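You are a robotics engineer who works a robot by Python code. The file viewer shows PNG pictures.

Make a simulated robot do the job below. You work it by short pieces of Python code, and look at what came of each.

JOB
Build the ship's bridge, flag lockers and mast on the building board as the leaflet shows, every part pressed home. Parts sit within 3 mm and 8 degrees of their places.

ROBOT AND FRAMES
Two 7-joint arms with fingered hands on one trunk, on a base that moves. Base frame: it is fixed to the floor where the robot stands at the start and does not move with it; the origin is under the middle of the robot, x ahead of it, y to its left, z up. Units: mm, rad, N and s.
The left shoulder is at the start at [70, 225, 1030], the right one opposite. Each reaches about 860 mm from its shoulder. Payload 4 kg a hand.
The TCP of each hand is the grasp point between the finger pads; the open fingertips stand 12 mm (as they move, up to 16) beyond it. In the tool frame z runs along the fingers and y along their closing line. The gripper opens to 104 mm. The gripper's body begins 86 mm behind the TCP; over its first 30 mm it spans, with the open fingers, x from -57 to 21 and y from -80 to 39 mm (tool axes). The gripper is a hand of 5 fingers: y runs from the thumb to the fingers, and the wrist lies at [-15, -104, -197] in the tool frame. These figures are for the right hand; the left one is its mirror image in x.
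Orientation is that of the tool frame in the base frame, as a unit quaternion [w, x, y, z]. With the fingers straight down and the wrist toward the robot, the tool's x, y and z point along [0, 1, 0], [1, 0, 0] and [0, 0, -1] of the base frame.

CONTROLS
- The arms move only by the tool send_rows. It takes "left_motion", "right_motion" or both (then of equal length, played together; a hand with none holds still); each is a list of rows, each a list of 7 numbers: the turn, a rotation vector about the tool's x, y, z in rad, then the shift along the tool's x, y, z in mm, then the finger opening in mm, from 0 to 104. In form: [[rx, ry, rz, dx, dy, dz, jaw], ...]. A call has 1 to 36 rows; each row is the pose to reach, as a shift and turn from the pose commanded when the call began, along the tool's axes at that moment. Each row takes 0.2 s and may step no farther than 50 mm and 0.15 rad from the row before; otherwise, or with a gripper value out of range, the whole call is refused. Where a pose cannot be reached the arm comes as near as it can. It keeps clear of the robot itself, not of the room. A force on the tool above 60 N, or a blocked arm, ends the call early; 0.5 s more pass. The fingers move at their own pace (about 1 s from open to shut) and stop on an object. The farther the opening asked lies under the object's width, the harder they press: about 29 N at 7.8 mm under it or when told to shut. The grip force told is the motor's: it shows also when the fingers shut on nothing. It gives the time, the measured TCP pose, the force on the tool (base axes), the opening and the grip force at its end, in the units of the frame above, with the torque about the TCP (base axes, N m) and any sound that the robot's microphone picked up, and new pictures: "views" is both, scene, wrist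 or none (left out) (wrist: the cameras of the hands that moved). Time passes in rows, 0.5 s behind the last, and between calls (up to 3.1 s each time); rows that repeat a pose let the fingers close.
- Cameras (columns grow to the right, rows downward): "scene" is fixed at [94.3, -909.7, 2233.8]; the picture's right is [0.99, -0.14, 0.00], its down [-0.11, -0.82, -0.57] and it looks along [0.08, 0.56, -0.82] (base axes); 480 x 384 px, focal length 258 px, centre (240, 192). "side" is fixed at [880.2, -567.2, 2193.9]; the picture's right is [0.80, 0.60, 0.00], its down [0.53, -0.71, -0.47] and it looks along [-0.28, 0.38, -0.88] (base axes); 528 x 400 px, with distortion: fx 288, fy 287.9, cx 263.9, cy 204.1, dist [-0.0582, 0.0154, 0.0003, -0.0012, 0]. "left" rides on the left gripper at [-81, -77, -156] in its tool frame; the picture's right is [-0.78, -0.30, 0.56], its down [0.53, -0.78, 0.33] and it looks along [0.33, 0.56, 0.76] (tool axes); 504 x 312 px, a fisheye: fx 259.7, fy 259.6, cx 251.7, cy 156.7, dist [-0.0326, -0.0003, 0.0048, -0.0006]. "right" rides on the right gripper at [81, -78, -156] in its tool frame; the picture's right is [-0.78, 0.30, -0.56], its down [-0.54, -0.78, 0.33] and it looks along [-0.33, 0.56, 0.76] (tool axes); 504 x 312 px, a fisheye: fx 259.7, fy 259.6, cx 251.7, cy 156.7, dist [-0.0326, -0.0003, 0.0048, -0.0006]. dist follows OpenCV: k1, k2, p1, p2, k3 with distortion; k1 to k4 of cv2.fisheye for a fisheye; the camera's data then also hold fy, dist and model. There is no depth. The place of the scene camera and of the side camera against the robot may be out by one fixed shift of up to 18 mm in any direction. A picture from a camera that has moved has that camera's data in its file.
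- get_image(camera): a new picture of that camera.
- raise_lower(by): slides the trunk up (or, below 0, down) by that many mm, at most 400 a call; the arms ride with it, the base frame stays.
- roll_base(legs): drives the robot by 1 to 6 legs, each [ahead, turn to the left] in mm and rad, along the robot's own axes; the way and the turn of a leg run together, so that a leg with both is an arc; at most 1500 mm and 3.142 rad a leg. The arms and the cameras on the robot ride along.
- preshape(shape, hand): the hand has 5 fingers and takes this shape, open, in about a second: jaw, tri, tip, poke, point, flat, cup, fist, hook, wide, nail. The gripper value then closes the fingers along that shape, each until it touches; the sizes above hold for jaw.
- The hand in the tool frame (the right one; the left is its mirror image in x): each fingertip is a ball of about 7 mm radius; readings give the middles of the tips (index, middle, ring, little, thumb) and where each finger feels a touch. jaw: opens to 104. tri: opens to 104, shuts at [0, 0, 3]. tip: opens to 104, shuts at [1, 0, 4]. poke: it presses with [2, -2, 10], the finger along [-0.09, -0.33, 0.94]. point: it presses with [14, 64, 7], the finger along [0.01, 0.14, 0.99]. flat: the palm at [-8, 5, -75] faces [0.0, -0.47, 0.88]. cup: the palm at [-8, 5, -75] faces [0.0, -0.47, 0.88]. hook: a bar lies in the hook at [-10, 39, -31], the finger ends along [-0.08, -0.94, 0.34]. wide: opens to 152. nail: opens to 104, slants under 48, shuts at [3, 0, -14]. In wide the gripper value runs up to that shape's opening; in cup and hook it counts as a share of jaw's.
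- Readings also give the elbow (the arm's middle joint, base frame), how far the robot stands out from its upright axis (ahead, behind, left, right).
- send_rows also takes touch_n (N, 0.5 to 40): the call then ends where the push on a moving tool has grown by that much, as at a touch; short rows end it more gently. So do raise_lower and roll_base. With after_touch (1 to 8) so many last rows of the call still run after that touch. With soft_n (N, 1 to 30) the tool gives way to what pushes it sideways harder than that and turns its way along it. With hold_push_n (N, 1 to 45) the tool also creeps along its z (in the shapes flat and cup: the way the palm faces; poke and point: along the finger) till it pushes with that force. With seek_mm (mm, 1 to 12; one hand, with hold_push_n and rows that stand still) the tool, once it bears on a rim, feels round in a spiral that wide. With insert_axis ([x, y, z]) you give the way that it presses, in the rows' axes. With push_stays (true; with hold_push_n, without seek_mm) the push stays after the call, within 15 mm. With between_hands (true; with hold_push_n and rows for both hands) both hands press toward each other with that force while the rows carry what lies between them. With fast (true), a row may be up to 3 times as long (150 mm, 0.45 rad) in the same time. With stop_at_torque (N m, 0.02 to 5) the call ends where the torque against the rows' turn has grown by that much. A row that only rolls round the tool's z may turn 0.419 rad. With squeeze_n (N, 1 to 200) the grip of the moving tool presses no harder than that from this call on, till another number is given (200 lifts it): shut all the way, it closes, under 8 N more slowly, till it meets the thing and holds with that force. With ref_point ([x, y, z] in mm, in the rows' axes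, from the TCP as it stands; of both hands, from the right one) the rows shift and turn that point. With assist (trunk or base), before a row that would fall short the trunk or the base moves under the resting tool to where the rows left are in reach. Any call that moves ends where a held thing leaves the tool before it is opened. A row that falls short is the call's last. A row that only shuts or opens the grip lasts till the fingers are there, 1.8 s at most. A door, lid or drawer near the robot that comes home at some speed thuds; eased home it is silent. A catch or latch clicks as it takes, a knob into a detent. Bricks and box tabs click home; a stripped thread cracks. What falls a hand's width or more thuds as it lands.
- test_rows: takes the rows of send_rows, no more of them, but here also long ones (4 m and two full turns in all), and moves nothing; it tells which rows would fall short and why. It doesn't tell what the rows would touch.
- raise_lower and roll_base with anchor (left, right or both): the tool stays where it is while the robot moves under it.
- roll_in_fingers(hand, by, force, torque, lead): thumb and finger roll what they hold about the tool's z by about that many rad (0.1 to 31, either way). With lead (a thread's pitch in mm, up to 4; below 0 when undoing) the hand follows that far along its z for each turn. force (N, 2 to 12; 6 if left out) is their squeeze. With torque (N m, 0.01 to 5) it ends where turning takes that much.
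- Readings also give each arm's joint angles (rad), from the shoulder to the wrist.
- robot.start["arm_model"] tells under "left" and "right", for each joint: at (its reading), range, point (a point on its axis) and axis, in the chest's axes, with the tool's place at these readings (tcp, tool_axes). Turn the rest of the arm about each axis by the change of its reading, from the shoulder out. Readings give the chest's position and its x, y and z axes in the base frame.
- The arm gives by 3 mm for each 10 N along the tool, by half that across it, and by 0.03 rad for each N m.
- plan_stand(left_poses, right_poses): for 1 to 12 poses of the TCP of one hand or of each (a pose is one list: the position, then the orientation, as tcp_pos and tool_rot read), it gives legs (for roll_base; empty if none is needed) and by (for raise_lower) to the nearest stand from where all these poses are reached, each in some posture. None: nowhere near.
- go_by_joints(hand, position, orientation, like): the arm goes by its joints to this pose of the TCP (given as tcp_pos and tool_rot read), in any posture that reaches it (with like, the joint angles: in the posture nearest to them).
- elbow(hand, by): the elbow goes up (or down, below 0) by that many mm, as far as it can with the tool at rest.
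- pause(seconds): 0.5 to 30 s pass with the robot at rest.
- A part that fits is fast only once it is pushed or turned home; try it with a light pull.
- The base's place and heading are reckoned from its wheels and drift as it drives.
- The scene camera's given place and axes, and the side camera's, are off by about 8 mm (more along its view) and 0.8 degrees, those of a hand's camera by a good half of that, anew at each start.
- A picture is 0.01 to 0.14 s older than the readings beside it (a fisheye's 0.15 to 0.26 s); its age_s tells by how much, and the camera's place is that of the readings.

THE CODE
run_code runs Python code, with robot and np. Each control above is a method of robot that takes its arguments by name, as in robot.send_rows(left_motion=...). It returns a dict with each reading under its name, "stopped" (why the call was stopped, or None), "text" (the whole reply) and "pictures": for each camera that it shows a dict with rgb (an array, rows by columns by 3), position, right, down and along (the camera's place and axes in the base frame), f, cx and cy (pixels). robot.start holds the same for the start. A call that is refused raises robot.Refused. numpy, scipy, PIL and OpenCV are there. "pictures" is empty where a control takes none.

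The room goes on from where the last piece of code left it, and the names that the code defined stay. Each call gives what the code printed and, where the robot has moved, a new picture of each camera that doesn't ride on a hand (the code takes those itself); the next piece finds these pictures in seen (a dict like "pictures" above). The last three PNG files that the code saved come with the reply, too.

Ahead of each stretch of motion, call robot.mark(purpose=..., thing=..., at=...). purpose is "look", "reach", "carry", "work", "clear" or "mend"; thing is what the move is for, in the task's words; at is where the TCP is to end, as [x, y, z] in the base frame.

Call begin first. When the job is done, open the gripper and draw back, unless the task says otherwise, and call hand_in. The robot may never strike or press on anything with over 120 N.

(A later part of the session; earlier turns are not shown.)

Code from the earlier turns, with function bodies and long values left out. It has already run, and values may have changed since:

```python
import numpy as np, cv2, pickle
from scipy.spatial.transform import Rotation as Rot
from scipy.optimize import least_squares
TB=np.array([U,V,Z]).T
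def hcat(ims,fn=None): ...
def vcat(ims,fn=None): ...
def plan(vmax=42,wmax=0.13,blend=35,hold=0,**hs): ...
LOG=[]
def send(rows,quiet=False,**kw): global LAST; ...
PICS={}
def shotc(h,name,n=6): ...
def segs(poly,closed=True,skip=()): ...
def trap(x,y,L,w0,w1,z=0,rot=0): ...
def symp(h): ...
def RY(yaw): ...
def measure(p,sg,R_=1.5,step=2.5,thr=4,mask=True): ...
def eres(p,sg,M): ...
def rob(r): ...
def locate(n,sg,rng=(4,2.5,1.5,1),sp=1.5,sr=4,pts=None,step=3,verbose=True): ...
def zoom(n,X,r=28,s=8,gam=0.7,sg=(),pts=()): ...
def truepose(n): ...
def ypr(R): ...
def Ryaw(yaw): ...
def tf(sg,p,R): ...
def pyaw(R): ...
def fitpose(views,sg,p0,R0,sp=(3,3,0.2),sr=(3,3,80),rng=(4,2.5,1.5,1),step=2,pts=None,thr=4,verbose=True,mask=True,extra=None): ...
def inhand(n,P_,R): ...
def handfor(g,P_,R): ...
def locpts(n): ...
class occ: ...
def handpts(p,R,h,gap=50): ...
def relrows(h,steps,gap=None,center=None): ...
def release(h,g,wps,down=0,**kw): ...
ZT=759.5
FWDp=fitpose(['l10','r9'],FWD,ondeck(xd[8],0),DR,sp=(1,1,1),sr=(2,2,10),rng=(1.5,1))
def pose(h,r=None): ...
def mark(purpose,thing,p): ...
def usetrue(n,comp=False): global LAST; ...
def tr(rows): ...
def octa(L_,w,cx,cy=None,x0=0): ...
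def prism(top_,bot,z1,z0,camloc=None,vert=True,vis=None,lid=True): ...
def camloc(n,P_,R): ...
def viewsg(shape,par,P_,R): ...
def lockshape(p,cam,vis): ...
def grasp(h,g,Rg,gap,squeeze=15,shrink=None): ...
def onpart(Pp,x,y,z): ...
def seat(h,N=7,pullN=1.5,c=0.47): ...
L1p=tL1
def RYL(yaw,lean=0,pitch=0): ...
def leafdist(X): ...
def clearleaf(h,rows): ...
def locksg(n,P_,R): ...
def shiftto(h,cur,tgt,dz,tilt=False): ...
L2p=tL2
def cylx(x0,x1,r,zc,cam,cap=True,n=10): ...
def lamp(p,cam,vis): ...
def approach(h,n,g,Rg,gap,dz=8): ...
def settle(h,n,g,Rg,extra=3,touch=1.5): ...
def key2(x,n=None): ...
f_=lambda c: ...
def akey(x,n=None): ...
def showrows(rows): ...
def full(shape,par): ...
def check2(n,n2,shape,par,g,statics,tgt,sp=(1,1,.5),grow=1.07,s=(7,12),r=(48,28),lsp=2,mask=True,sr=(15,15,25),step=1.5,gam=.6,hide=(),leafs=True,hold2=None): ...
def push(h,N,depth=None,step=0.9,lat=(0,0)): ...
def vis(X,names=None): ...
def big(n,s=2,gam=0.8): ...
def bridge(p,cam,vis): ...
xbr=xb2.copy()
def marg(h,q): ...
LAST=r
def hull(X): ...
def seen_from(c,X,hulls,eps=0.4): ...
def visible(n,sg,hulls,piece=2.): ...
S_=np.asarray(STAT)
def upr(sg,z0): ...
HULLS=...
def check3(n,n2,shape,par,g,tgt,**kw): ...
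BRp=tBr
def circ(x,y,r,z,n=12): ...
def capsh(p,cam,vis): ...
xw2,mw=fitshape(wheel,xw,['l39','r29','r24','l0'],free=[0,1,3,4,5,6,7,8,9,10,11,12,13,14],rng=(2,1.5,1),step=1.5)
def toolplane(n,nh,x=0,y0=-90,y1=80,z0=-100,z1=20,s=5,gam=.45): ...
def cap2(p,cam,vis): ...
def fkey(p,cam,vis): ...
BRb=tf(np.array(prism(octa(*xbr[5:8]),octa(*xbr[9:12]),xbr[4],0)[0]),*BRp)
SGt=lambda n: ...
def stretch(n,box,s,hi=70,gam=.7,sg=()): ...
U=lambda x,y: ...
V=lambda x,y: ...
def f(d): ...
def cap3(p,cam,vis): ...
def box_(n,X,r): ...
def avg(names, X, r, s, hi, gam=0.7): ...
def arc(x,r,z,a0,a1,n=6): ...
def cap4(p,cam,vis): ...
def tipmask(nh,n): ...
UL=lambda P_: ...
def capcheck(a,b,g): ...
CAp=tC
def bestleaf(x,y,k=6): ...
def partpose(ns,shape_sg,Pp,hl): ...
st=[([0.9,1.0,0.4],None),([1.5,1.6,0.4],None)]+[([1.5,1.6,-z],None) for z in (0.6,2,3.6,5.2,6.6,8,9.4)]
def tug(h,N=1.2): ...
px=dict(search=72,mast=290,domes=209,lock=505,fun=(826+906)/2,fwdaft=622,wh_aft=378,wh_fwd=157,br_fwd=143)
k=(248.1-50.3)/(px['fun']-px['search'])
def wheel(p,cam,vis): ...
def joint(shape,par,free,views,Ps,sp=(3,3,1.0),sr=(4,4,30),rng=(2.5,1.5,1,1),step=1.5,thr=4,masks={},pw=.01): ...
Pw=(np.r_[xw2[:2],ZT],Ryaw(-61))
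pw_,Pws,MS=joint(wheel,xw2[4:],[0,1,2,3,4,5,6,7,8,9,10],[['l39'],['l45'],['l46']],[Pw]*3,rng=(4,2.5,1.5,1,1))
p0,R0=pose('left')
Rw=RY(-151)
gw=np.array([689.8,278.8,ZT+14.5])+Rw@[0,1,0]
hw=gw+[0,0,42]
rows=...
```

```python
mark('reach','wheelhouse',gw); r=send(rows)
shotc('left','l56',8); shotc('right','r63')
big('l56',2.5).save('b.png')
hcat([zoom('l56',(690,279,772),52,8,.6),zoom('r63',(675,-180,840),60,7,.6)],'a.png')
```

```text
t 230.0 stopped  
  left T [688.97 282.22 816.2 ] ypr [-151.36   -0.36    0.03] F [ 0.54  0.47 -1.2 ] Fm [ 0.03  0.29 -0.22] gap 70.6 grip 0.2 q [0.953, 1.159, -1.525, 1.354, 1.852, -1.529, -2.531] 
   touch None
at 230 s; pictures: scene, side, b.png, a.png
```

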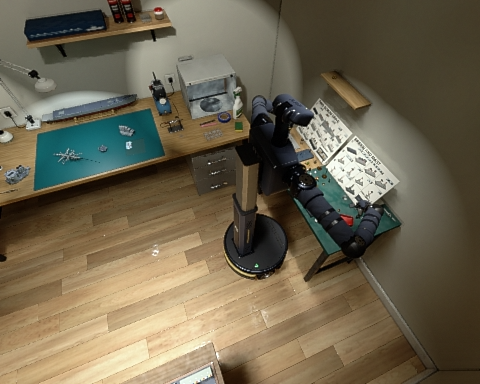

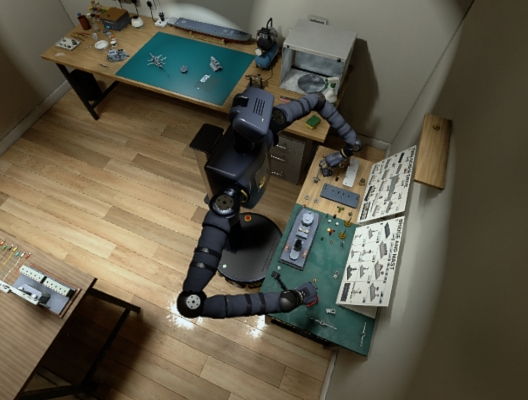

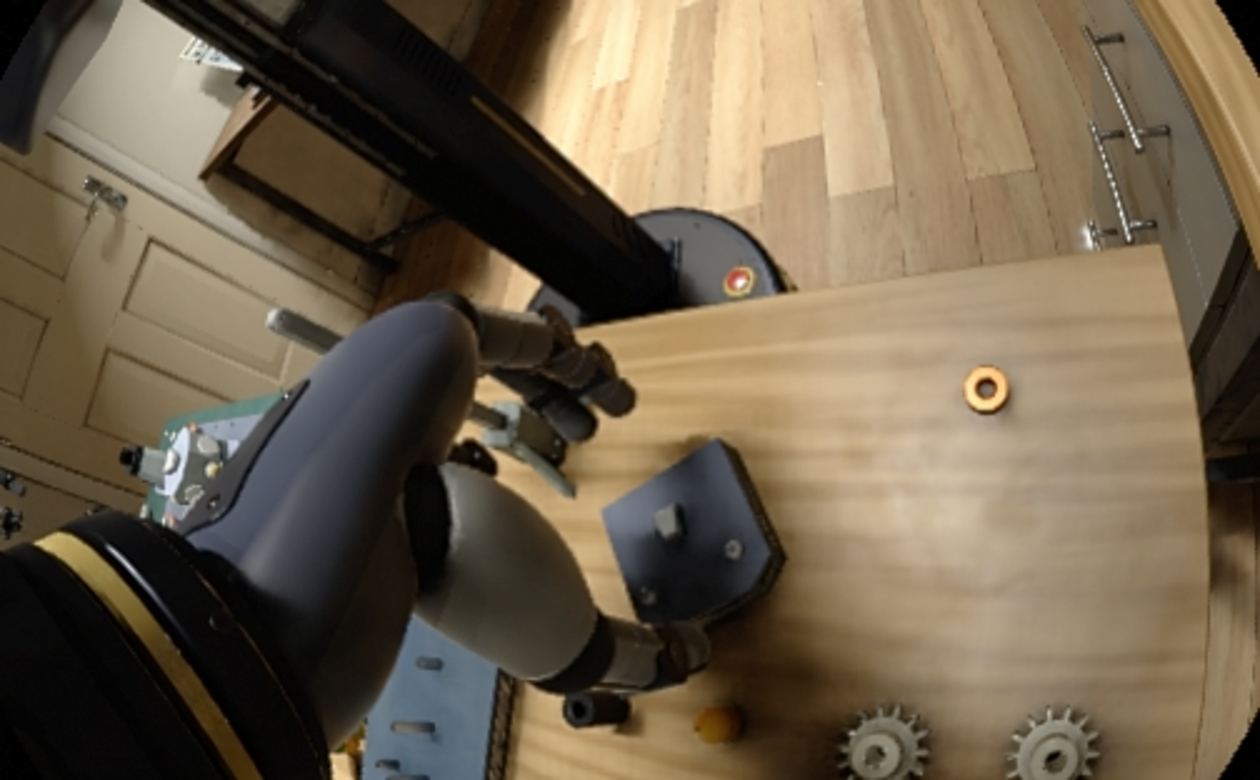

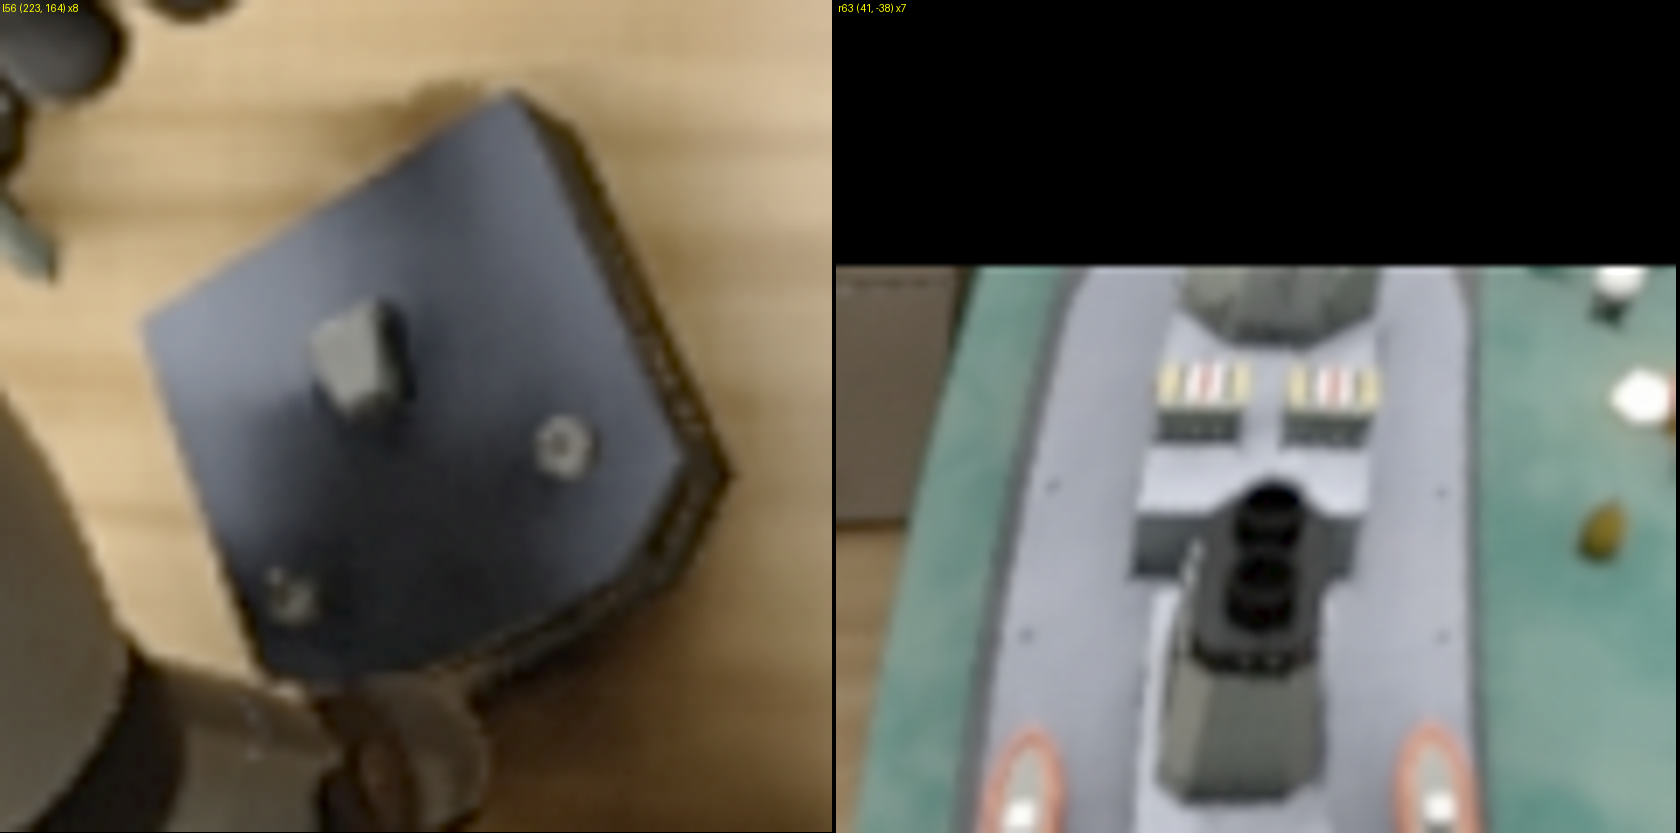

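```python
p0_=np.array([16,56.2,56.3,8.3,11.6,-6.2,9.3,4.6,9,4.8,0])
P56=fitpose('l56',viewsg(wheel,p0_,*Pw),*Pw,sp=(3,3,1),sr=(4,4,30),rng=(5,3,2,1),step=1.5)
mk56=[np.array([[223,243],[262,246],[285,250],[285,268],[223,268]])]
pw_,Pws,MS=joint(wheel,p0_,[0,1,2,3,4,5,6,7,8,9,10],[['l39'],['l45'],['l46'],['l56']],[Pw,(Pw[0]+[.5,.5,0],Pw[1]),(Pw[0]+[.5,1.5,0],Pw[1]),P56],rng=(1.5,1,1,.8),sp=(3,3,.7),masks={'l56':mk56},pw=.2)
hcat([zoom(n,(690,279,775),r_,s_,.6,sg=MS[n]) for n,r_,s_ in(('l39',38,7),('l45',56,5),('l56',48,7))],'a.png')
```

```text
pose [691.04 280.42 762.62] ypr [-61.04   0.26  -0.25] d [ 1.16  1.63  3.12  1.87  6.06 -0.69] sd [0.11 0.2  0.35 3.21 3.52 3.52] [(169, 0.18)]
par [16.26 56.45 56.19  8.3  11.15 -6.13  9.4   4.77  9.17  6.74 -0.21] 
 sd [0.53 0.18 0.18 0.17 0.24 0.09 0.16 0.29 0.3  0.23 0.1 ] [(202, 0.13), (135, 0.06), (284, 0.06), (179, 0.12)]
  ['l39'] [689.72 278.84 759.89] [-61.04   0.15  -0.2 ]
  ['l45'] [690.56 279.73 759.32] [-60.88   0.01  -0.02]
  ['l46'] [691.18 279.75 759.61] [-60.94   0.24  -0.03]
  ['l56'] [691.01 280.25 762.19] [-61.     0.27  -0.26]
at 230 s; pictures: a.png
```

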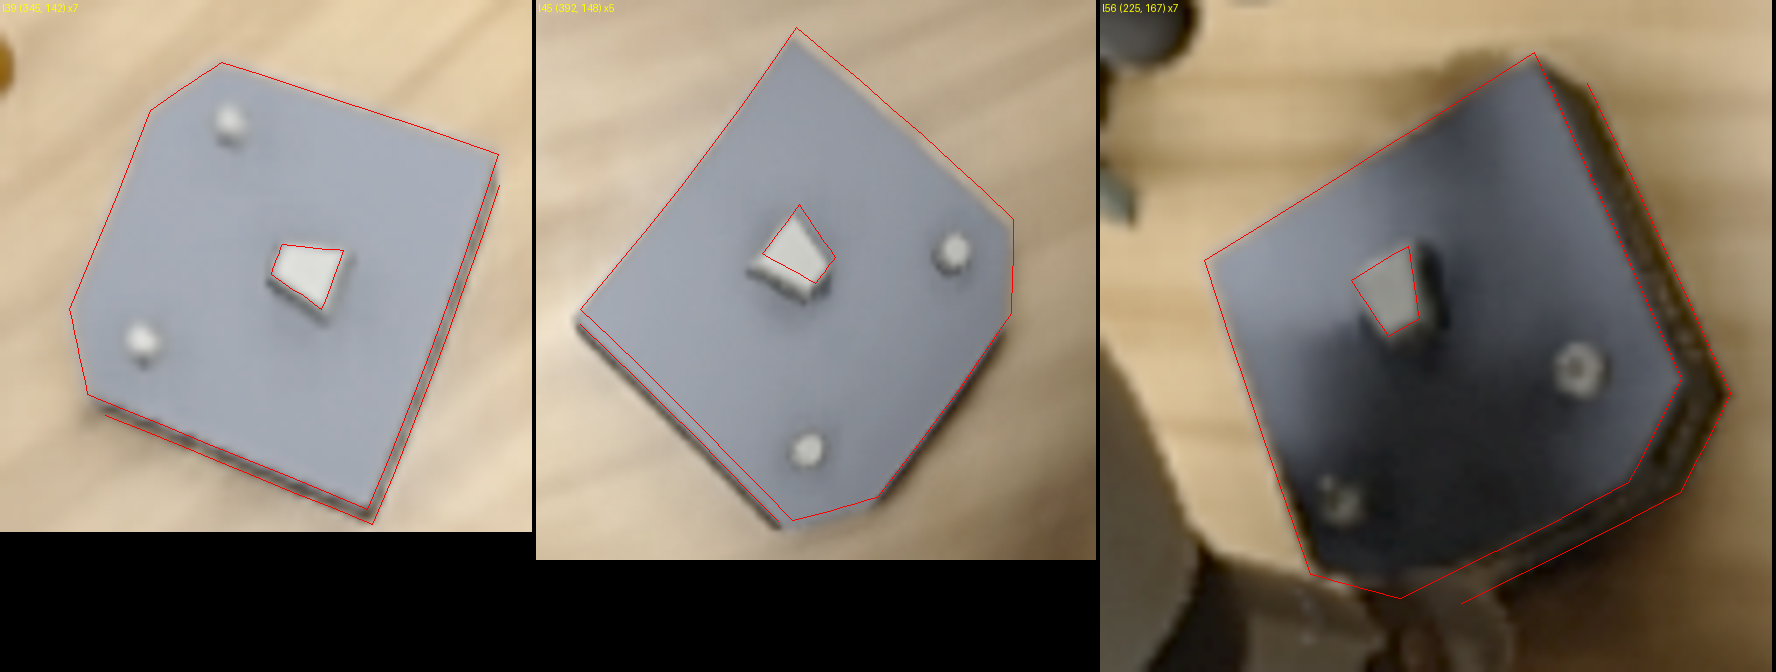

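```python
toponly=lambda par:np.array([s for s in full(wheel,par) if s[0][2]>5 and s[1][2]>5])
P0s=[fitpose(n,toponly(pw_),*P_,sp=(3,3,.7),sr=(4,4,30),rng=(4,3,2,1),step=1.5) for n,P_ in zip(['l39','l45','l46','l56'],[Pws[0],(Pws[1][0]+[1.2,-1.2,0],Pws[1][1]),Pws[2],Pws[3]])]
pw_,Pws,MS=joint(wheel,pw_,[0,1,2,3,4,5,6,7,8,9,10],[['l39'],['l45'],['l46'],['l56']],P0s,rng=(1.2,1,1,.8),sp=(3,3,.7),masks={'l56':mk56},pw=.2)
hcat([zoom(n,(690,279,775),r_,s_,.6,sg=MS[n]) for n,r_,s_ in(('l46',70,4),('l45',56,5),('l56',48,7))],'a.png')
```

```text
pose [689.26 278.72 760.74] ypr [-60.98   0.2   -0.09] d [-0.46 -0.12  0.85  1.76 -1.33  1.09] sd [0.19 0.1  0.47 3.79 3.82 4.96] [(131, 0.16)]
pose [691.44 278.26 759.69] ypr [-60.86   0.13   0.06] d [-0.32 -0.27  0.37  2.6  -0.26  0.47] sd [0.08 0.1  0.26 3.58 3.61 2.85] [(165, 0.06)]
pose [691.18 279.72 759.67] ypr [-60.93   0.26  -0.06] d [ 0.01 -0.03  0.05  0.09  0.57  0.25] sd [0.06 0.07 0.14 3.16 3.25 1.85] [(235, 0.06)]
pose [691.   280.27 762.19] ypr [-61.03   0.3   -0.25] d [-0.01  0.02  0.01  0.59  0.06 -0.57] sd [0.12 0.25 0.39 3.47 3.49 3.97] [(131, 0.13)]
par [16.31 56.33 56.07  8.1  11.18 -6.11  9.38  4.7   9.21  6.62 -0.25] 
 sd [0.51 0.18 0.18 0.16 0.21 0.09 0.15 0.25 0.25 0.21 0.09] [(205, 0.11), (239, 0.06), (283, 0.07), (179, 0.13)]
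  ['l39'] [689.54 278.91 760.53] [-61.07   0.31  -0.26]
  ['l45'] [691.42 278.28 759.8 ] [-60.85   0.16   0.12]
  ['l46'] [691.18 279.7  759.85] [-60.96   0.38  -0.06]
  ['l56'] [690.98 280.27 762.22] [-60.99   0.23  -0.27]
at 230 s; pictures: a.png
```

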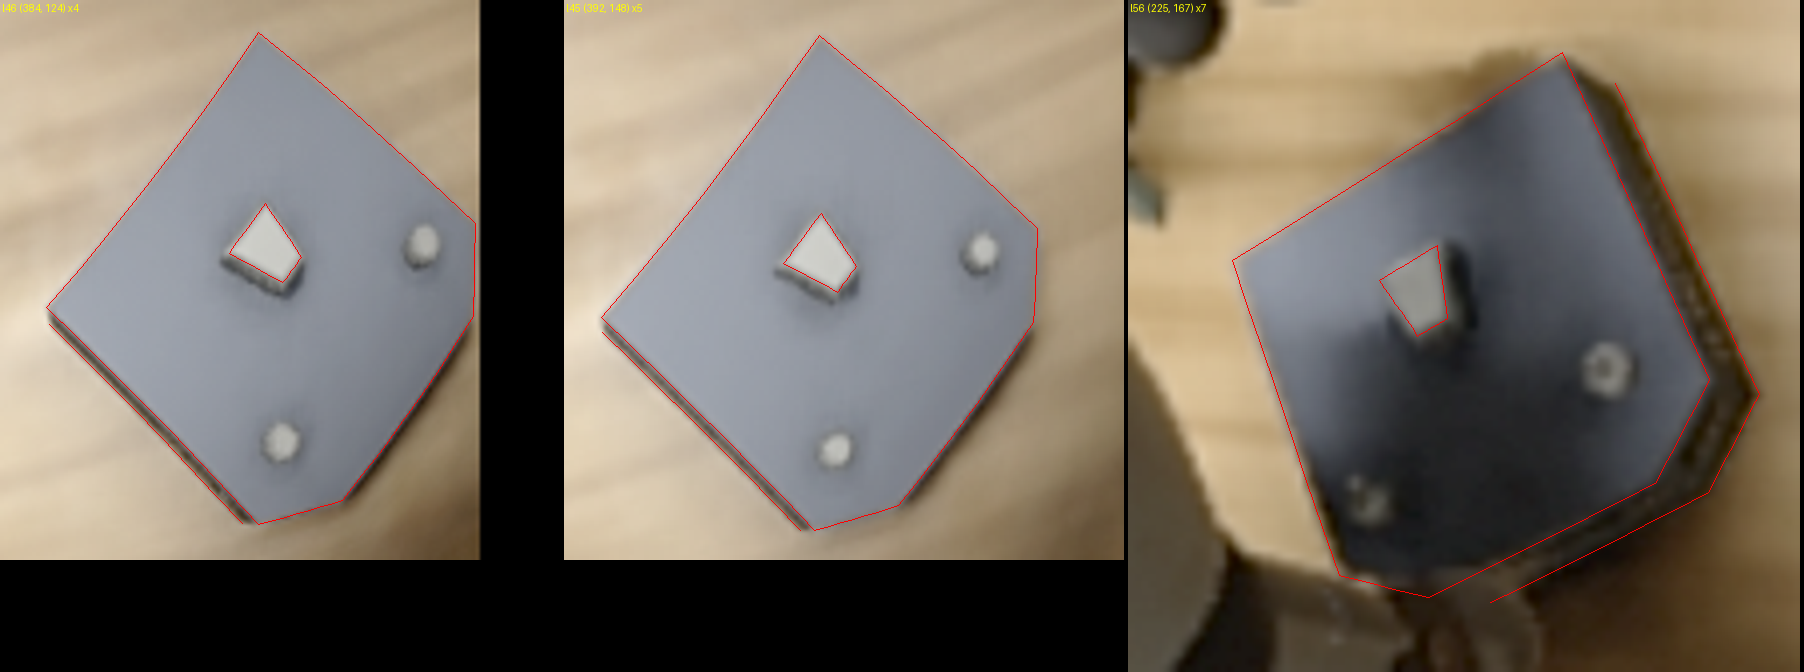

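```python
usetrue('l56')
Rw=RY(-151); gw=np.array([690.3,279.4,ZT+14.8])+Rw@[0,1,0]
mark('reach','wheelhouse',gw); r=grasp('left',gw,Rw,70,squeeze=18)
shotc('left','l57',8)
P0=(np.r_[690.3,279.4,ZT],Ryaw(-61)); SG=viewsg(wheel,pw_,*P0)
Pw2=fitpose('l57',SG,*P0,sp=(3,3,1.5),sr=(15,15,30),rng=(5,3,2,1,1),step=1.5); gW=inhand('l57',*Pw2); print(gW)
zoom('l57',(690,279,770),65,6,.6,sg=tf(SG('l57'),*Pw2)).save('a.png')
```

```text
true l56 [689.33 282.26 816.75] [-151.26   -0.53   -0.05]
t 233.1 stopped  
  left T [691.29 275.47 773.5 ] ypr [-151.25    0.26    0.02] F [ 0.49 -0.86  0.2 ] Fm [-0.04 -0.05  0.14] gap 48.9 grip 18.0 q [0.887, 1.082, -1.527, 1.257, 1.833, -1.457, -2.573] 
   touch [[-9.1, 28.1, 4.0], [8.8, 27.6, 4.6], None, None, [-0.4, -28.1, 3.4]]
pose [691.12 278.74 761.01] ypr [-60.69   0.07  -0.03] d [ 0.82 -0.66  1.51  0.91  1.02  5.39] sd [0.2  0.27 0.46 4.04 6.9  3.26] [(140, 0.11)]
(array([-2.75, -0.74, 12.4 ]), array([[-0.01, -1.  ,  0.  ],
       [-1.  ,  0.01, -0.  ],
       [ 0.  , -0.  , -1.  ]]))
at 233 s; pictures: scene, side, a.png
```

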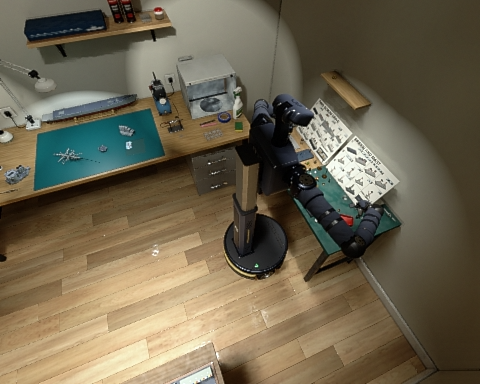

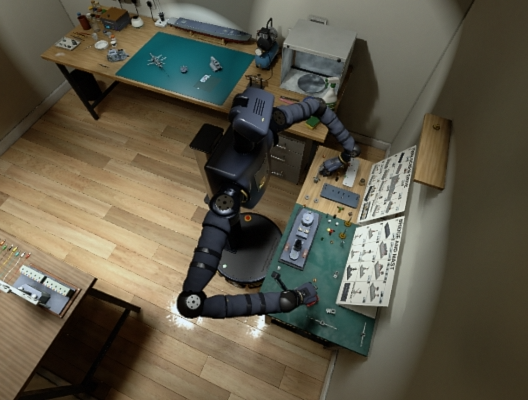

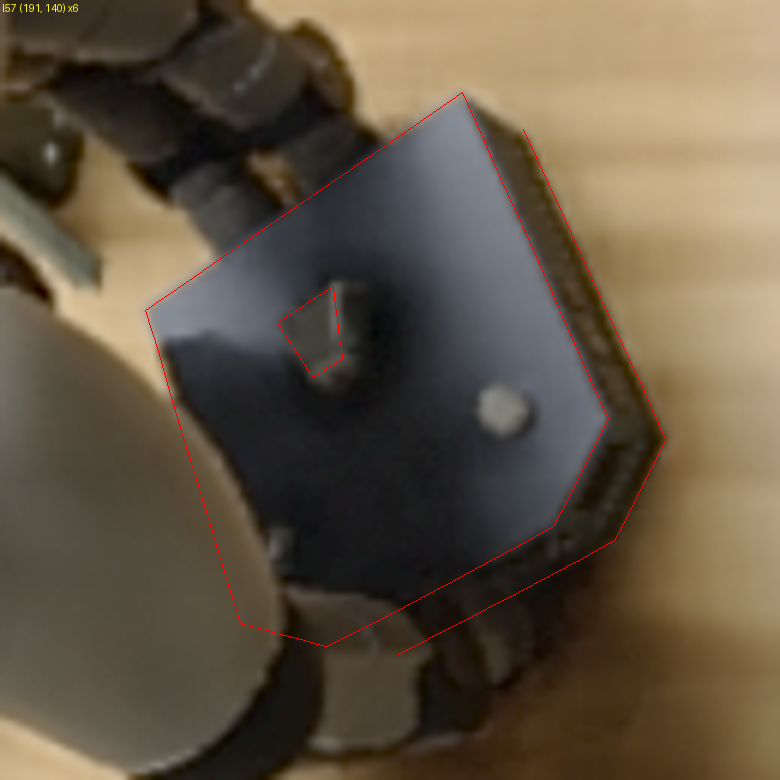

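```python
print(LAST['left_fingertips'])
ray_=truepose('l57')[1].T@(Pw2[0]+[0,0,16]-PICS['l57']['position']); ray_/=ray_[2]; print(ray_)
gW=(gW[0]+0.8*ray_,gW[1])
CAb=tf(np.array(prism(octa(42,28.3,5.9),octa(42,28.3,5.9),8,0)[0]),*CAp); HULLS.append(hull(np.vstack([CAb.reshape(-1,3),tf(circ(10,0,7,16.6),*CAp),tf(circ(-10,0,7,16.6),*CAp)])))
# the funnel's top edge is now the cap's foot
STAT2=np.vstack([S_[:12],S_[16:44],S_[48:56],BRb[:8]])
tW=(onpart(BRp,0,0,xbr[4]),BRp[1])
p0,R0=usetrue('l57'); hp,hR=handfor(gW,tW[0]+[0,0,14],tW[1]); print(hp,ypr(hR))
pr,Rr_=pose('right')
rows=plan(left=[(p0+[4,3,75],R0,0),((758,195,900),RY(-140),0),((735,30,905),RY(-112),0),(hp+[0,5,28],hR,0),(hp,hR,0)],right=[((775,-335,962),RY(55),34)],hold=2,blend=35)
tr(rows); showrows(rows)
```

```text
[[-8.8, 31.9, 3.6], [8.8, 31.7, 4.4], [24.9, -7.2, -62.4], [36.3, -6.7, -66.3], [0.4, -33.4, 2.9]]
[0.52 0.5  1.  ]
true l57 [691.74 275.96 773.42] [-151.29    0.22    0.09]
[678.71 -98.73 878.98] [-91.26   0.23   0.16]
16 rows; every row is in reach
   693    277    796   -151      0      0      0      765   -485    964     50     -0      0     40
   695    278    834   -151      0      0      0      766   -474    964     50     -0      0     39
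   710    260    860   -149      0      0      0      767   -461    964     51     -0      0     39
   732    231    878   -145      0      0      0      768   -449    964     51     -0      0     38
   753    201    896   -141      0      0      0      768   -437    964     52     -0      0     38
   753    163    901   -135      0      0      0      769   -424    963     52     -0      0     37
   748    122    902   -128      0      0      0      770   -412    963     52     -0      0     37
   742     81    903   -121      0      0      0      771   -400    963     53     -0      0     36
   736     40    905   -114      0      0      0      772   -388    963     53     -0      0     36
   722      2    905   -107      0      0      0      772   -375    963     54     -0      0     36
   705    -35    906   -101      0      0      0      773   -362    962     54     -0      0     35
   688    -73    907    -95      0      0      0      774   -351    962     54     -0      0     35
   679    -95    897    -91      0      0      0      775   -340    962     55     -0      0     34
   679    -99    879    -91      0      0      0      775   -335    962     55      0      0     34
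   679    -99    879    -91      0      0      0      775   -335    962     55      0      0     34
   679    -99    879    -91      0      0      0      775   -335    962     55      0      0     34
at 233 s; pictures: scene, side
```

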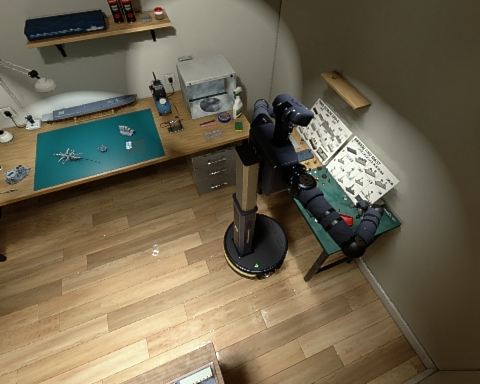

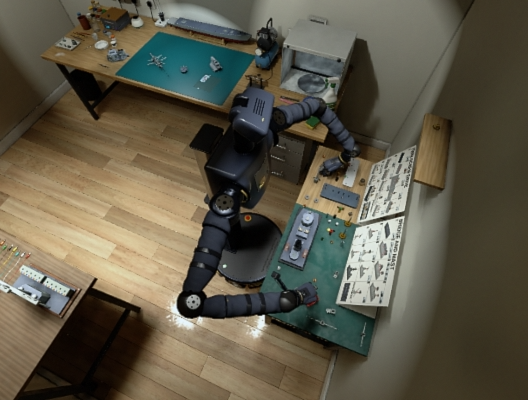

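```python
mark('carry','wheelhouse',hp); r=send(rows)
shotc('left','l58',8); shotc('right','r64',8)
vcat([big('l58',2),big('r64',2)],'b.png')
cur=check3('l58','r64',wheel,pw_,gW,tW,lsp=3,s=(5,10),r=(62,32),sp=(.7,.7,.7))
```

```text
t 236.4 stopped  
  left T [679.96 -99.16 879.1 ] ypr [-90.72   0.43   0.29] F [ 0.26 -1.32 -0.6 ] Fm [ 0.63  0.2  -0.28] gap 48.6 grip 18.0 q [0.974, 0.826, -1.553, 2.103, 1.21, -0.806, -0.354] 
   touch [[-8.5, 28.4, 3.6], [8.5, 27.4, 3.8], None, None, [0.2, -28.1, 3.1]]
  right T [ 774.3  -334.74  962.3 ] ypr [54.99 -0.19  0.27] F [-0.58  0.16  0.1 ] Fm [ 0.43  0.15 -0.07] gap 34.5 grip 0.0 q [1.443, 1.136, -1.801, 2.128, 1.281, -0.661, 0.094] 
   touch None
loc l58 leaf 7 screws 5 edges 276 0.15 shift [-1.96  0.05  1.75] [ 0.8  -0.39 -1.15] tcp true [678.71 -99.06 880.08] read [679.96 -99.16 879.1 ] [680.69 -99.15 878.38]
held [ 0.03 -0.3  15.1 ] [ 0.19 -0.14  0.4 ]
pose [676.38 -98.21 866.98] ypr [-0.44 -0.66  0.27] d [-0.07  0.37  0.11  1.48 -9.15 -3.08] sd [0.16 0.21 0.34 5.65 4.75 3.4 ] [(134, 0.13)]
off target 1 [-0.04  0.07 15.21] [ 0.28 -0.67  0.22]
loc r64 leaf 14 screws 6 edges 318 0.2 shift [-1.14 -0.64 -1.19] [-1.79  0.78  0.21] tcp true [ 773.88 -334.4   962.13] read [ 774.3  -334.74  962.3 ] [ 775.16 -333.48  963.45]
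pose [676.23 -97.94 867.48] ypr [-0.54 -0.61  0.39] d [-0.15  0.27  0.5   2.06  0.74 -1.69] sd [0.1  0.15 0.2  5.23 4.49 3.27] [(139, 0.15), (28, 0.26)]
off target 2 [-0.19  0.34 15.72] [ 0.39 -0.62  0.12]
at 236 s; pictures: scene, side, b.png, a.png
```

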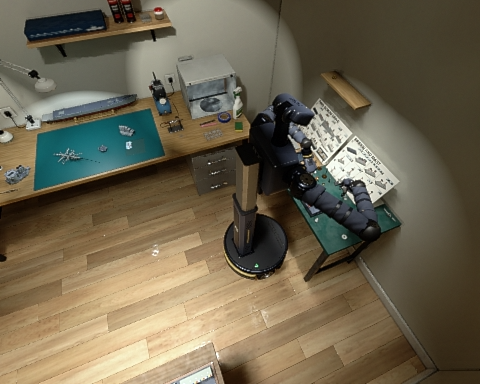

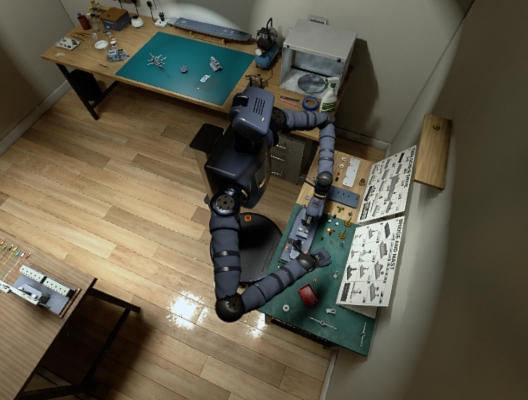

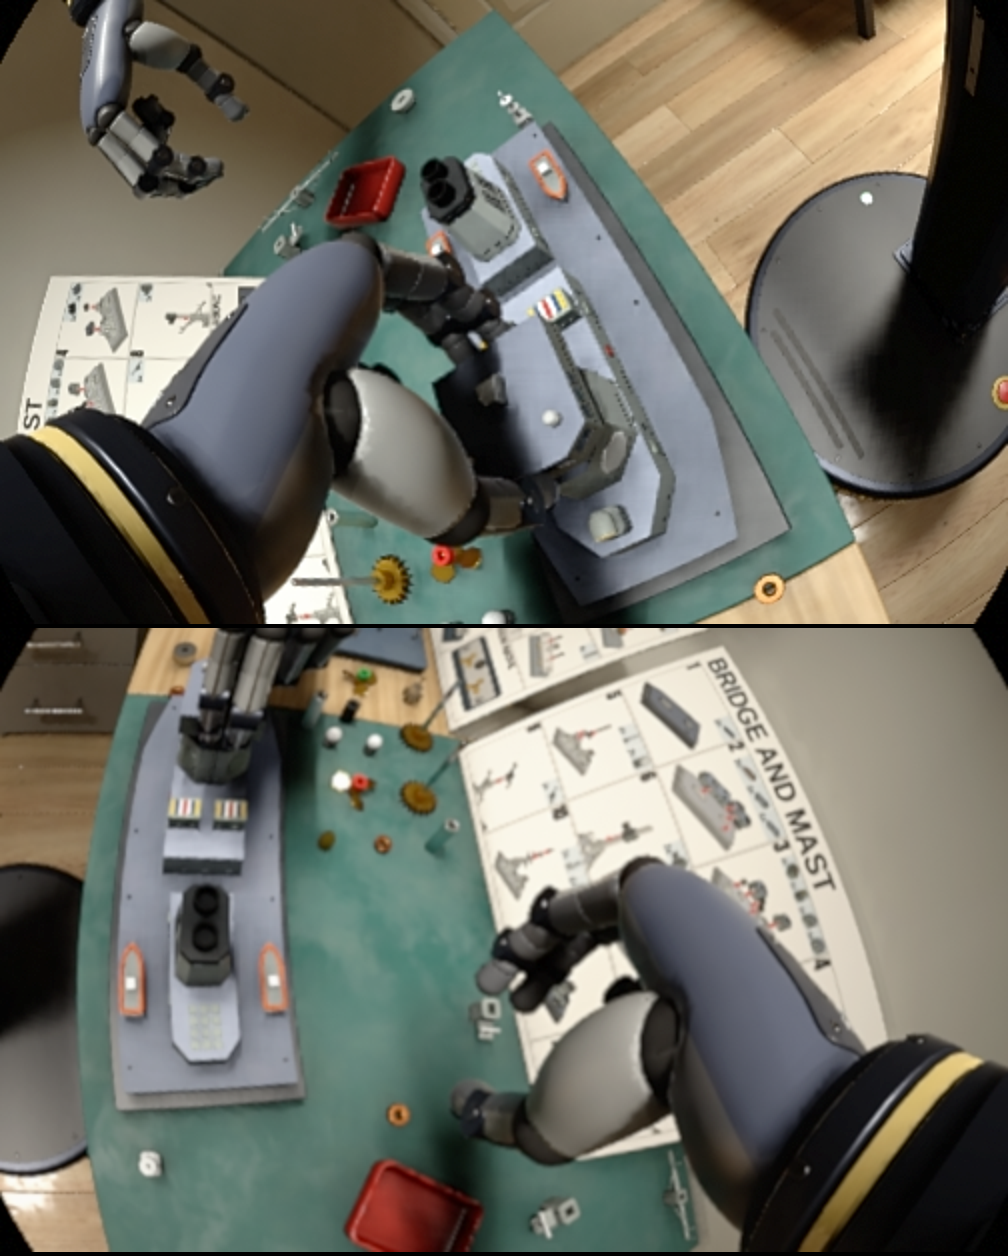

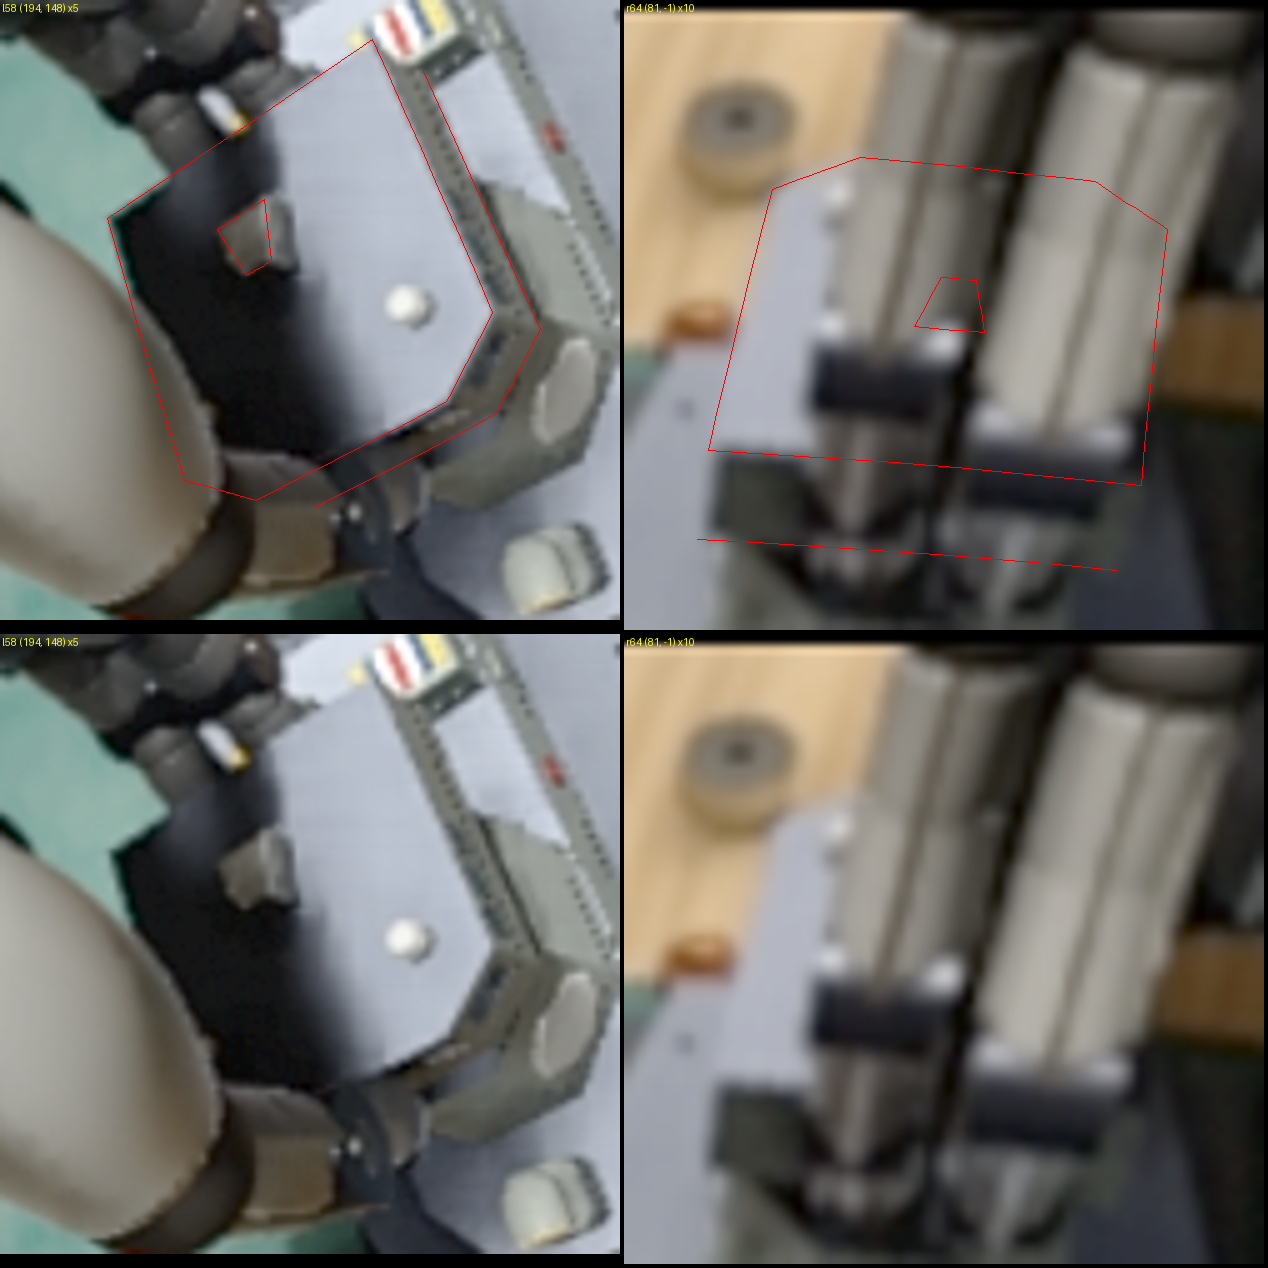

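```python
gW=inhand('l58',*cur)
def shiftto(h,cur,tgt,dz,tilt=0.):
    d=tgt[0]+[0,0,dz]-cur[0]; rv=Rot.from_matrix(tgt[1]@cur[1].T).as_rotvec(); rv[:2]*=tilt
    print('shift',d,'turn',np.degrees(rv)); n=max(2,int(np.ceil(abs(d[2])/3.5)))
    st=[(np.r_[d[:2]*min(1,(i+1)/2),d[2]*(i+1)/n],rv*min(1,(i+1)/2)) for i in range(n)]
    return send(relrows(h,st+[st[-1]]*2,center=cur[0]))
mark('work','wheelhouse',handfor(gW,*tW)[0])
r=shiftto('left',cur,tW,7.2,.6)
shotc('left','l59',8); shotc('right','r65',8)
cur=check3('l59','r65',wheel,pw_,gW,tW,s=(3,6),r=(62,32),sp=(.7,.7,.7))
```

```text
shift [ 0.19 -0.34 -8.52] turn [-0.24  0.37 -0.12]
t 237.5 stopped  
  left T [680.14 -98.9  868.6 ] ypr [-91.31   0.1    0.13] F [-0.98  0.58 -0.3 ] Fm [-0.09  0.31 -0.27] gap 48.6 grip 18.6 q [0.956, 0.82, -1.56, 2.077, 1.215, -0.787, -0.386] 
   touch [[-9.8, 27.9, 3.8], [9.2, 27.6, 3.5], None, None, [0.1, -27.7, 3.2]]
loc l59 leaf 8 screws 6 edges 272 0.16 shift [0.06 0.72 0.2 ] [-0.49 -1.34 -1.19] tcp true [679.1  -99.27 869.44] read [680.14 -98.9  868.6 ] [678.93 -99.82 869.1 ]
held [0.2  0.06 5.07] [ 0.01 -0.54 -0.28]
pose [675.89 -97.81 857.59] ypr [-0.6   0.61 -0.04] d [-0.72  0.41  0.75 -0.53 19.96  5.97] sd [0.16 0.25 0.38 5.87 4.69 3.38] [(137, 0.12)]
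off target 1 [-0.53  0.47  5.83] [-0.02  0.6   0.06]
loc r65 leaf 14 screws 6 edges 326 0.18 shift [-1.27 -0.54 -1.44] [-0.71  0.99  0.05] tcp true [ 773.61 -334.32  961.89] read [ 774.15 -334.91  962.3 ] [ 775.05 -333.66  963.47]
pose [676.14 -98.27 856.82] ypr [-0.67  0.63 -0.31] d [ 0.25 -0.46 -0.78 -4.71  0.4  -1.15] sd [0.1  0.16 0.2  5.19 4.45 3.17] [(132, 0.12), (27, 0.44)]
off target 2 [-0.27  0.01  5.05] [-0.29  0.63 -0.01]
at 238 s; pictures: scene, side, a.png
```

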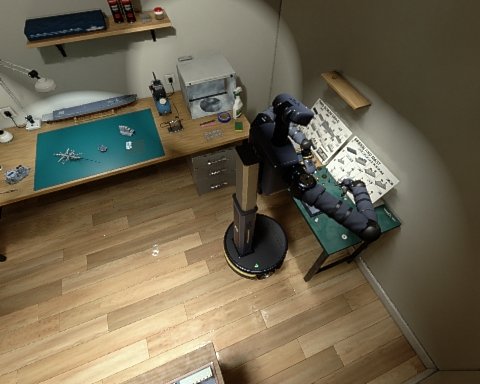

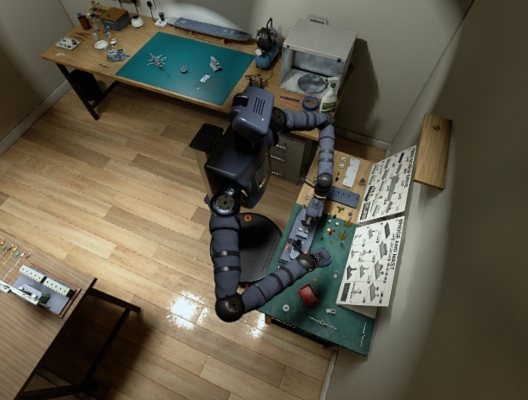

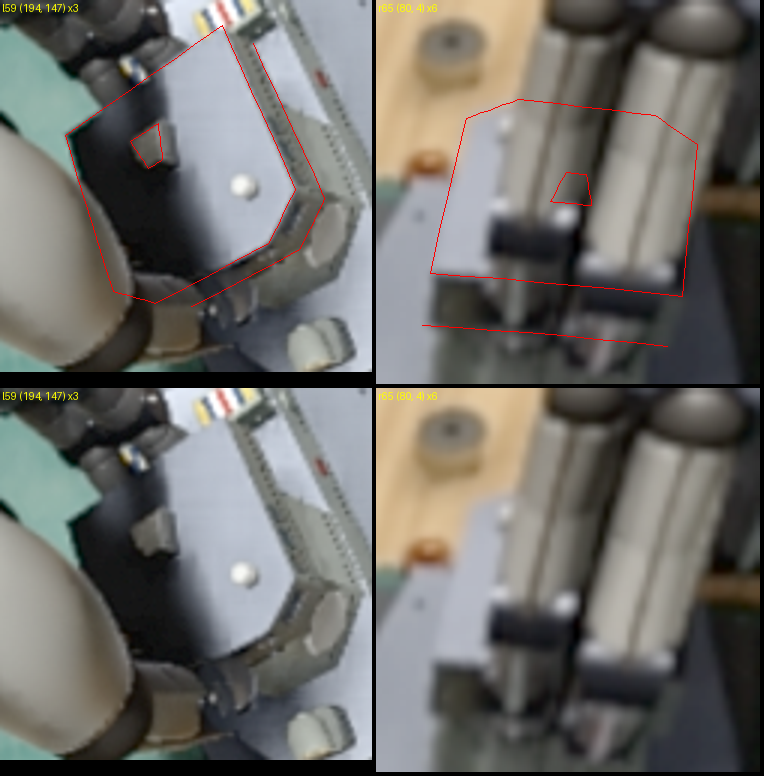

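```python
r=send(relrows('left',[([0.15,-0.1,-z],None) for z in (1.2,2.8,4.4,6,7.4,8.8,10.2)]),touch_n=4.5)
if r.get('heard')=='snap' or r.get('heard')==['snap']: r=tug('left')
shotc('left','l60',8); shotc('right','r66',8)
cur=check3('l60','r66',wheel,pw_,gW,tW,s=(3,6),r=(62,32),sp=(.7,.7,.7))
```

```text
t 239.1 stopped stopped in row 6 (left hand): the force on the tool changed by as much as was asked; the c HEARD snap
  left T [680.23 -99.34 867.4 ] ypr [-91.3    0.2    0.26] F [0.15 0.17 1.  ] Fm  gap 48.5 grip 17.9 q [0.951, 0.817, -1.562, 2.072, 1.211, -0.784, -0.389] 
   touch [[-9.2, 27.9, 4.5], [8.8, 27.9, 3.8], None, None, [-0.1, -28.4, 3.0]]
t 240.0 stopped  HEARD pop
  left T [681.09 -98.85 867.  ] ypr [-91.19   0.1    0.13] F [-1.62 -1.01  0.  ] Fm [-1.28 -0.45 -0.2 ] gap 48.5 grip 17.9 q [0.955, 0.819, -1.56, 2.07, 1.218, -0.784, -0.394] 
   touch [[-9.6, 28.3, 4.8], [9.1, 28.1, 4.2], None, None, [0.2, -28.3, 3.0]]
asked [0.02 0.02 0.66] rose [ 0.86  0.49 -0.4 ]
loc l60 leaf 8 screws 5 edges 277 0.15 shift [-1.29 -0.34 -0.44] [ 3.42 -1.41  0.28] tcp true [680.19 -99.03 866.77] read [681.09 -98.85 867.  ] [681.24 -99.29 867.37]
held [1.29 0.34 2.4 ] [ 0.21 -0.57 -0.21]
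pose [676.77 -97.85 854.57] ypr [-0.37  1.62 -0.03] d [-0.94  0.09  0.4  -3.49 38.05  8.77] sd [0.16 0.22 0.35 5.77 4.65 3.36] [(140, 0.12)]
off target 1 [0.35 0.43 2.8 ] [0.   1.61 0.29]
loc r66 leaf 14 screws 6 edges 324 0.21 shift [-1.55 -0.8  -1.27] [-0.91  0.72 -0.14] tcp true [ 773.93 -334.58  962.3 ] read [ 774.81 -334.77  962.6 ] [ 775.6  -333.6   963.67]
pose [676.86 -98.1  854.13] ypr [-0.48  1.79 -0.26] d [ 0.09 -0.25 -0.44 -4.12  3.03 -1.74] sd [0.1  0.16 0.2  5.32 4.35 3.18] [(141, 0.13), (27, 0.26)]
off target 2 [0.45 0.18 2.36] [-0.23  1.78  0.19]
at 240 s; pictures: scene, side, a.png
```

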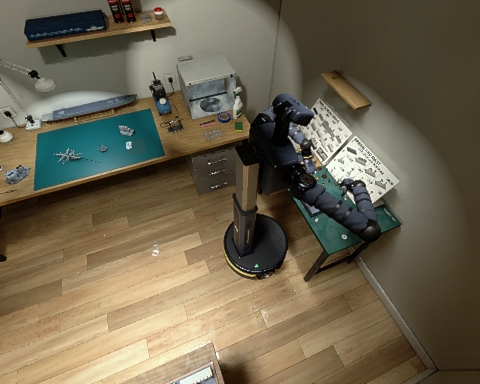

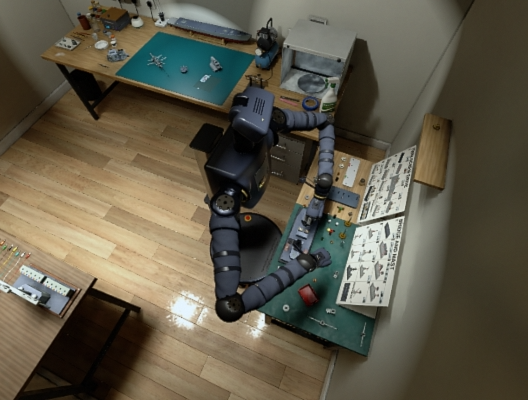

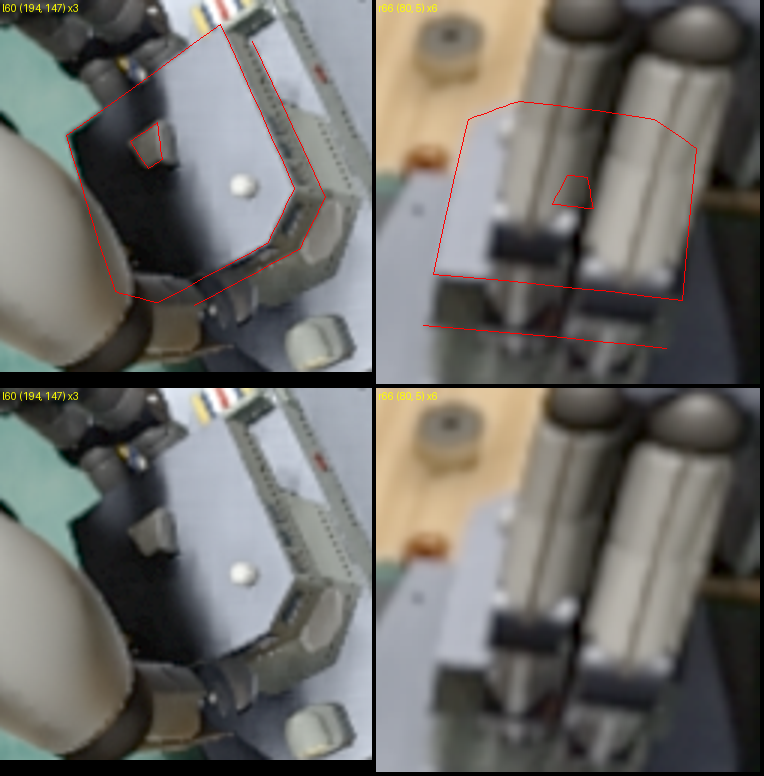

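```python
SD=np.vstack([S_[:6],S_[16:44]])   # deck, boats, aft house
def brsg(n): 
    sg,v=prism(octa(*xbr[5:8]),octa(*xbr[9:12]),xbr[4],0,camloc(n,*BRp)); return np.array(sg)
fw=(np.vstack([S_[6:12],S_[48:56]])-FWDp[0])@FWDp[1]
for (a,b),z in ((('l58','r64'),15.5),(('l59','r65'),5),(('l60','r66'),2.4)):
    Wp=(tW[0]+[0,0,z],tW[1]); Wh=hull(tf(full(wheel,pw_)*[1.03,1.03,1],*Wp)); hp_=handpts(*truepose(a),'left',48)
    with occ(b,*hp_):
        for n in(a,b): locate(n,visible(n,SD,HULLS+[Wh]),pts=locpts(n) or None,rng=(1.5,1),verbose=False)
        for nm,sgf,Pp,hl in(('bridge',brsg,BRp,[Wh]),('house',lambda n:fw,FWDp,HULLS[2:]+[Wh])):
            P_=fitpose([a,b],lambda n:(visible(n,tf(sgf(n),*Pp),hl)-Pp[0])@Pp[1],*Pp,sp=(1,1,2),sr=(20,20,20),rng=(2.5,1.5,1),verbose=False,step=1.2)
            print(a,nm,P_[0]-Pp[0],np.degrees(Rot.from_matrix(P_[1]@Pp[1].T).as_rotvec()))
vcat([hcat([zoom(n,BRp[0]+[-15,10,20],50,7,0.6,sg=tf(brsg(n),*BRp)) for n in('l59','l60')]),hcat([zoom(n,BRp[0]+[0,-20,10],32,11,0.6,sg=tf(brsg(n),*BRp)) for n in('r65','r66')])],'a.png')
print(LOG[-2][:420]); print(LOG[-1][:420])
```

```text
l58 bridge [ 0.33 -0.    1.01] [-0.05 -1.3  -0.02]
l58 house [ 0.35 -0.4  -0.84] [-0.74 -0.34 -0.23]
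l59 bridge [ 0.04 -0.05  0.88] [-0.45 -0.2   0.05]
l59 house [ 0.27 -0.38 -0.79] [-0.64 -0.12 -0.22]
l60 bridge [-0.04 -0.13  1.5 ] [-1.13  1.26 -0.45]
l60 house [ 0.43 -0.42 -0.79] [-0.69 -0.54 -0.24]
time: 239.1
left_tcp_pos: [681.8, 82.3, 867.4]
left_tool_rot: [-0.002, 0.993, 0.121, 0.002]
left_contact_force: [0.1, 0.2, 1.0]
left_moment: [0.03, 0.03, -0.03]
left_finger_gap: 48.5
left_grip_force: 17.9
left_shape: tri
left_fingertips: [[-8.8, 31.9, 3.6], [8.8, 31.7, 4.4], [24.6, -4.4, -65.4], [36.7, -5.9, -71.4], [0.4, -33.4, 2.9]]
left_touch: [[-9.2, 27.9, 4.5], [8.8, 27.9, 3.8], -, -, [-0.1, -28.4, 3.0]]
left_jo
time: 240.0
left_tcp_pos: [682.5, 83.0, 867.0]
left_tool_rot: [-0.001, 0.993, 0.122, 0.001]
left_contact_force: [-1.3, -1.4, 0.0]
left_mean force: [-1.12, -0.77, -0.2]
left_moment: [0.01, 0.04, 0.03]
left_finger_gap: 48.5
left_grip_force: 17.9
left_shape: tri
left_fingertips: [[-8.8, 31.9, 3.6], [8.8, 31.7, 4.4], [24.6, -4.4, -65.4], [36.7, -5.9, -71.4], [-1.9, -33.2, 3.5]]
left_touch: [[-9.6, 28.3, 4.8], [9.1, 28.1,
at 240 s; pictures: a.png
```

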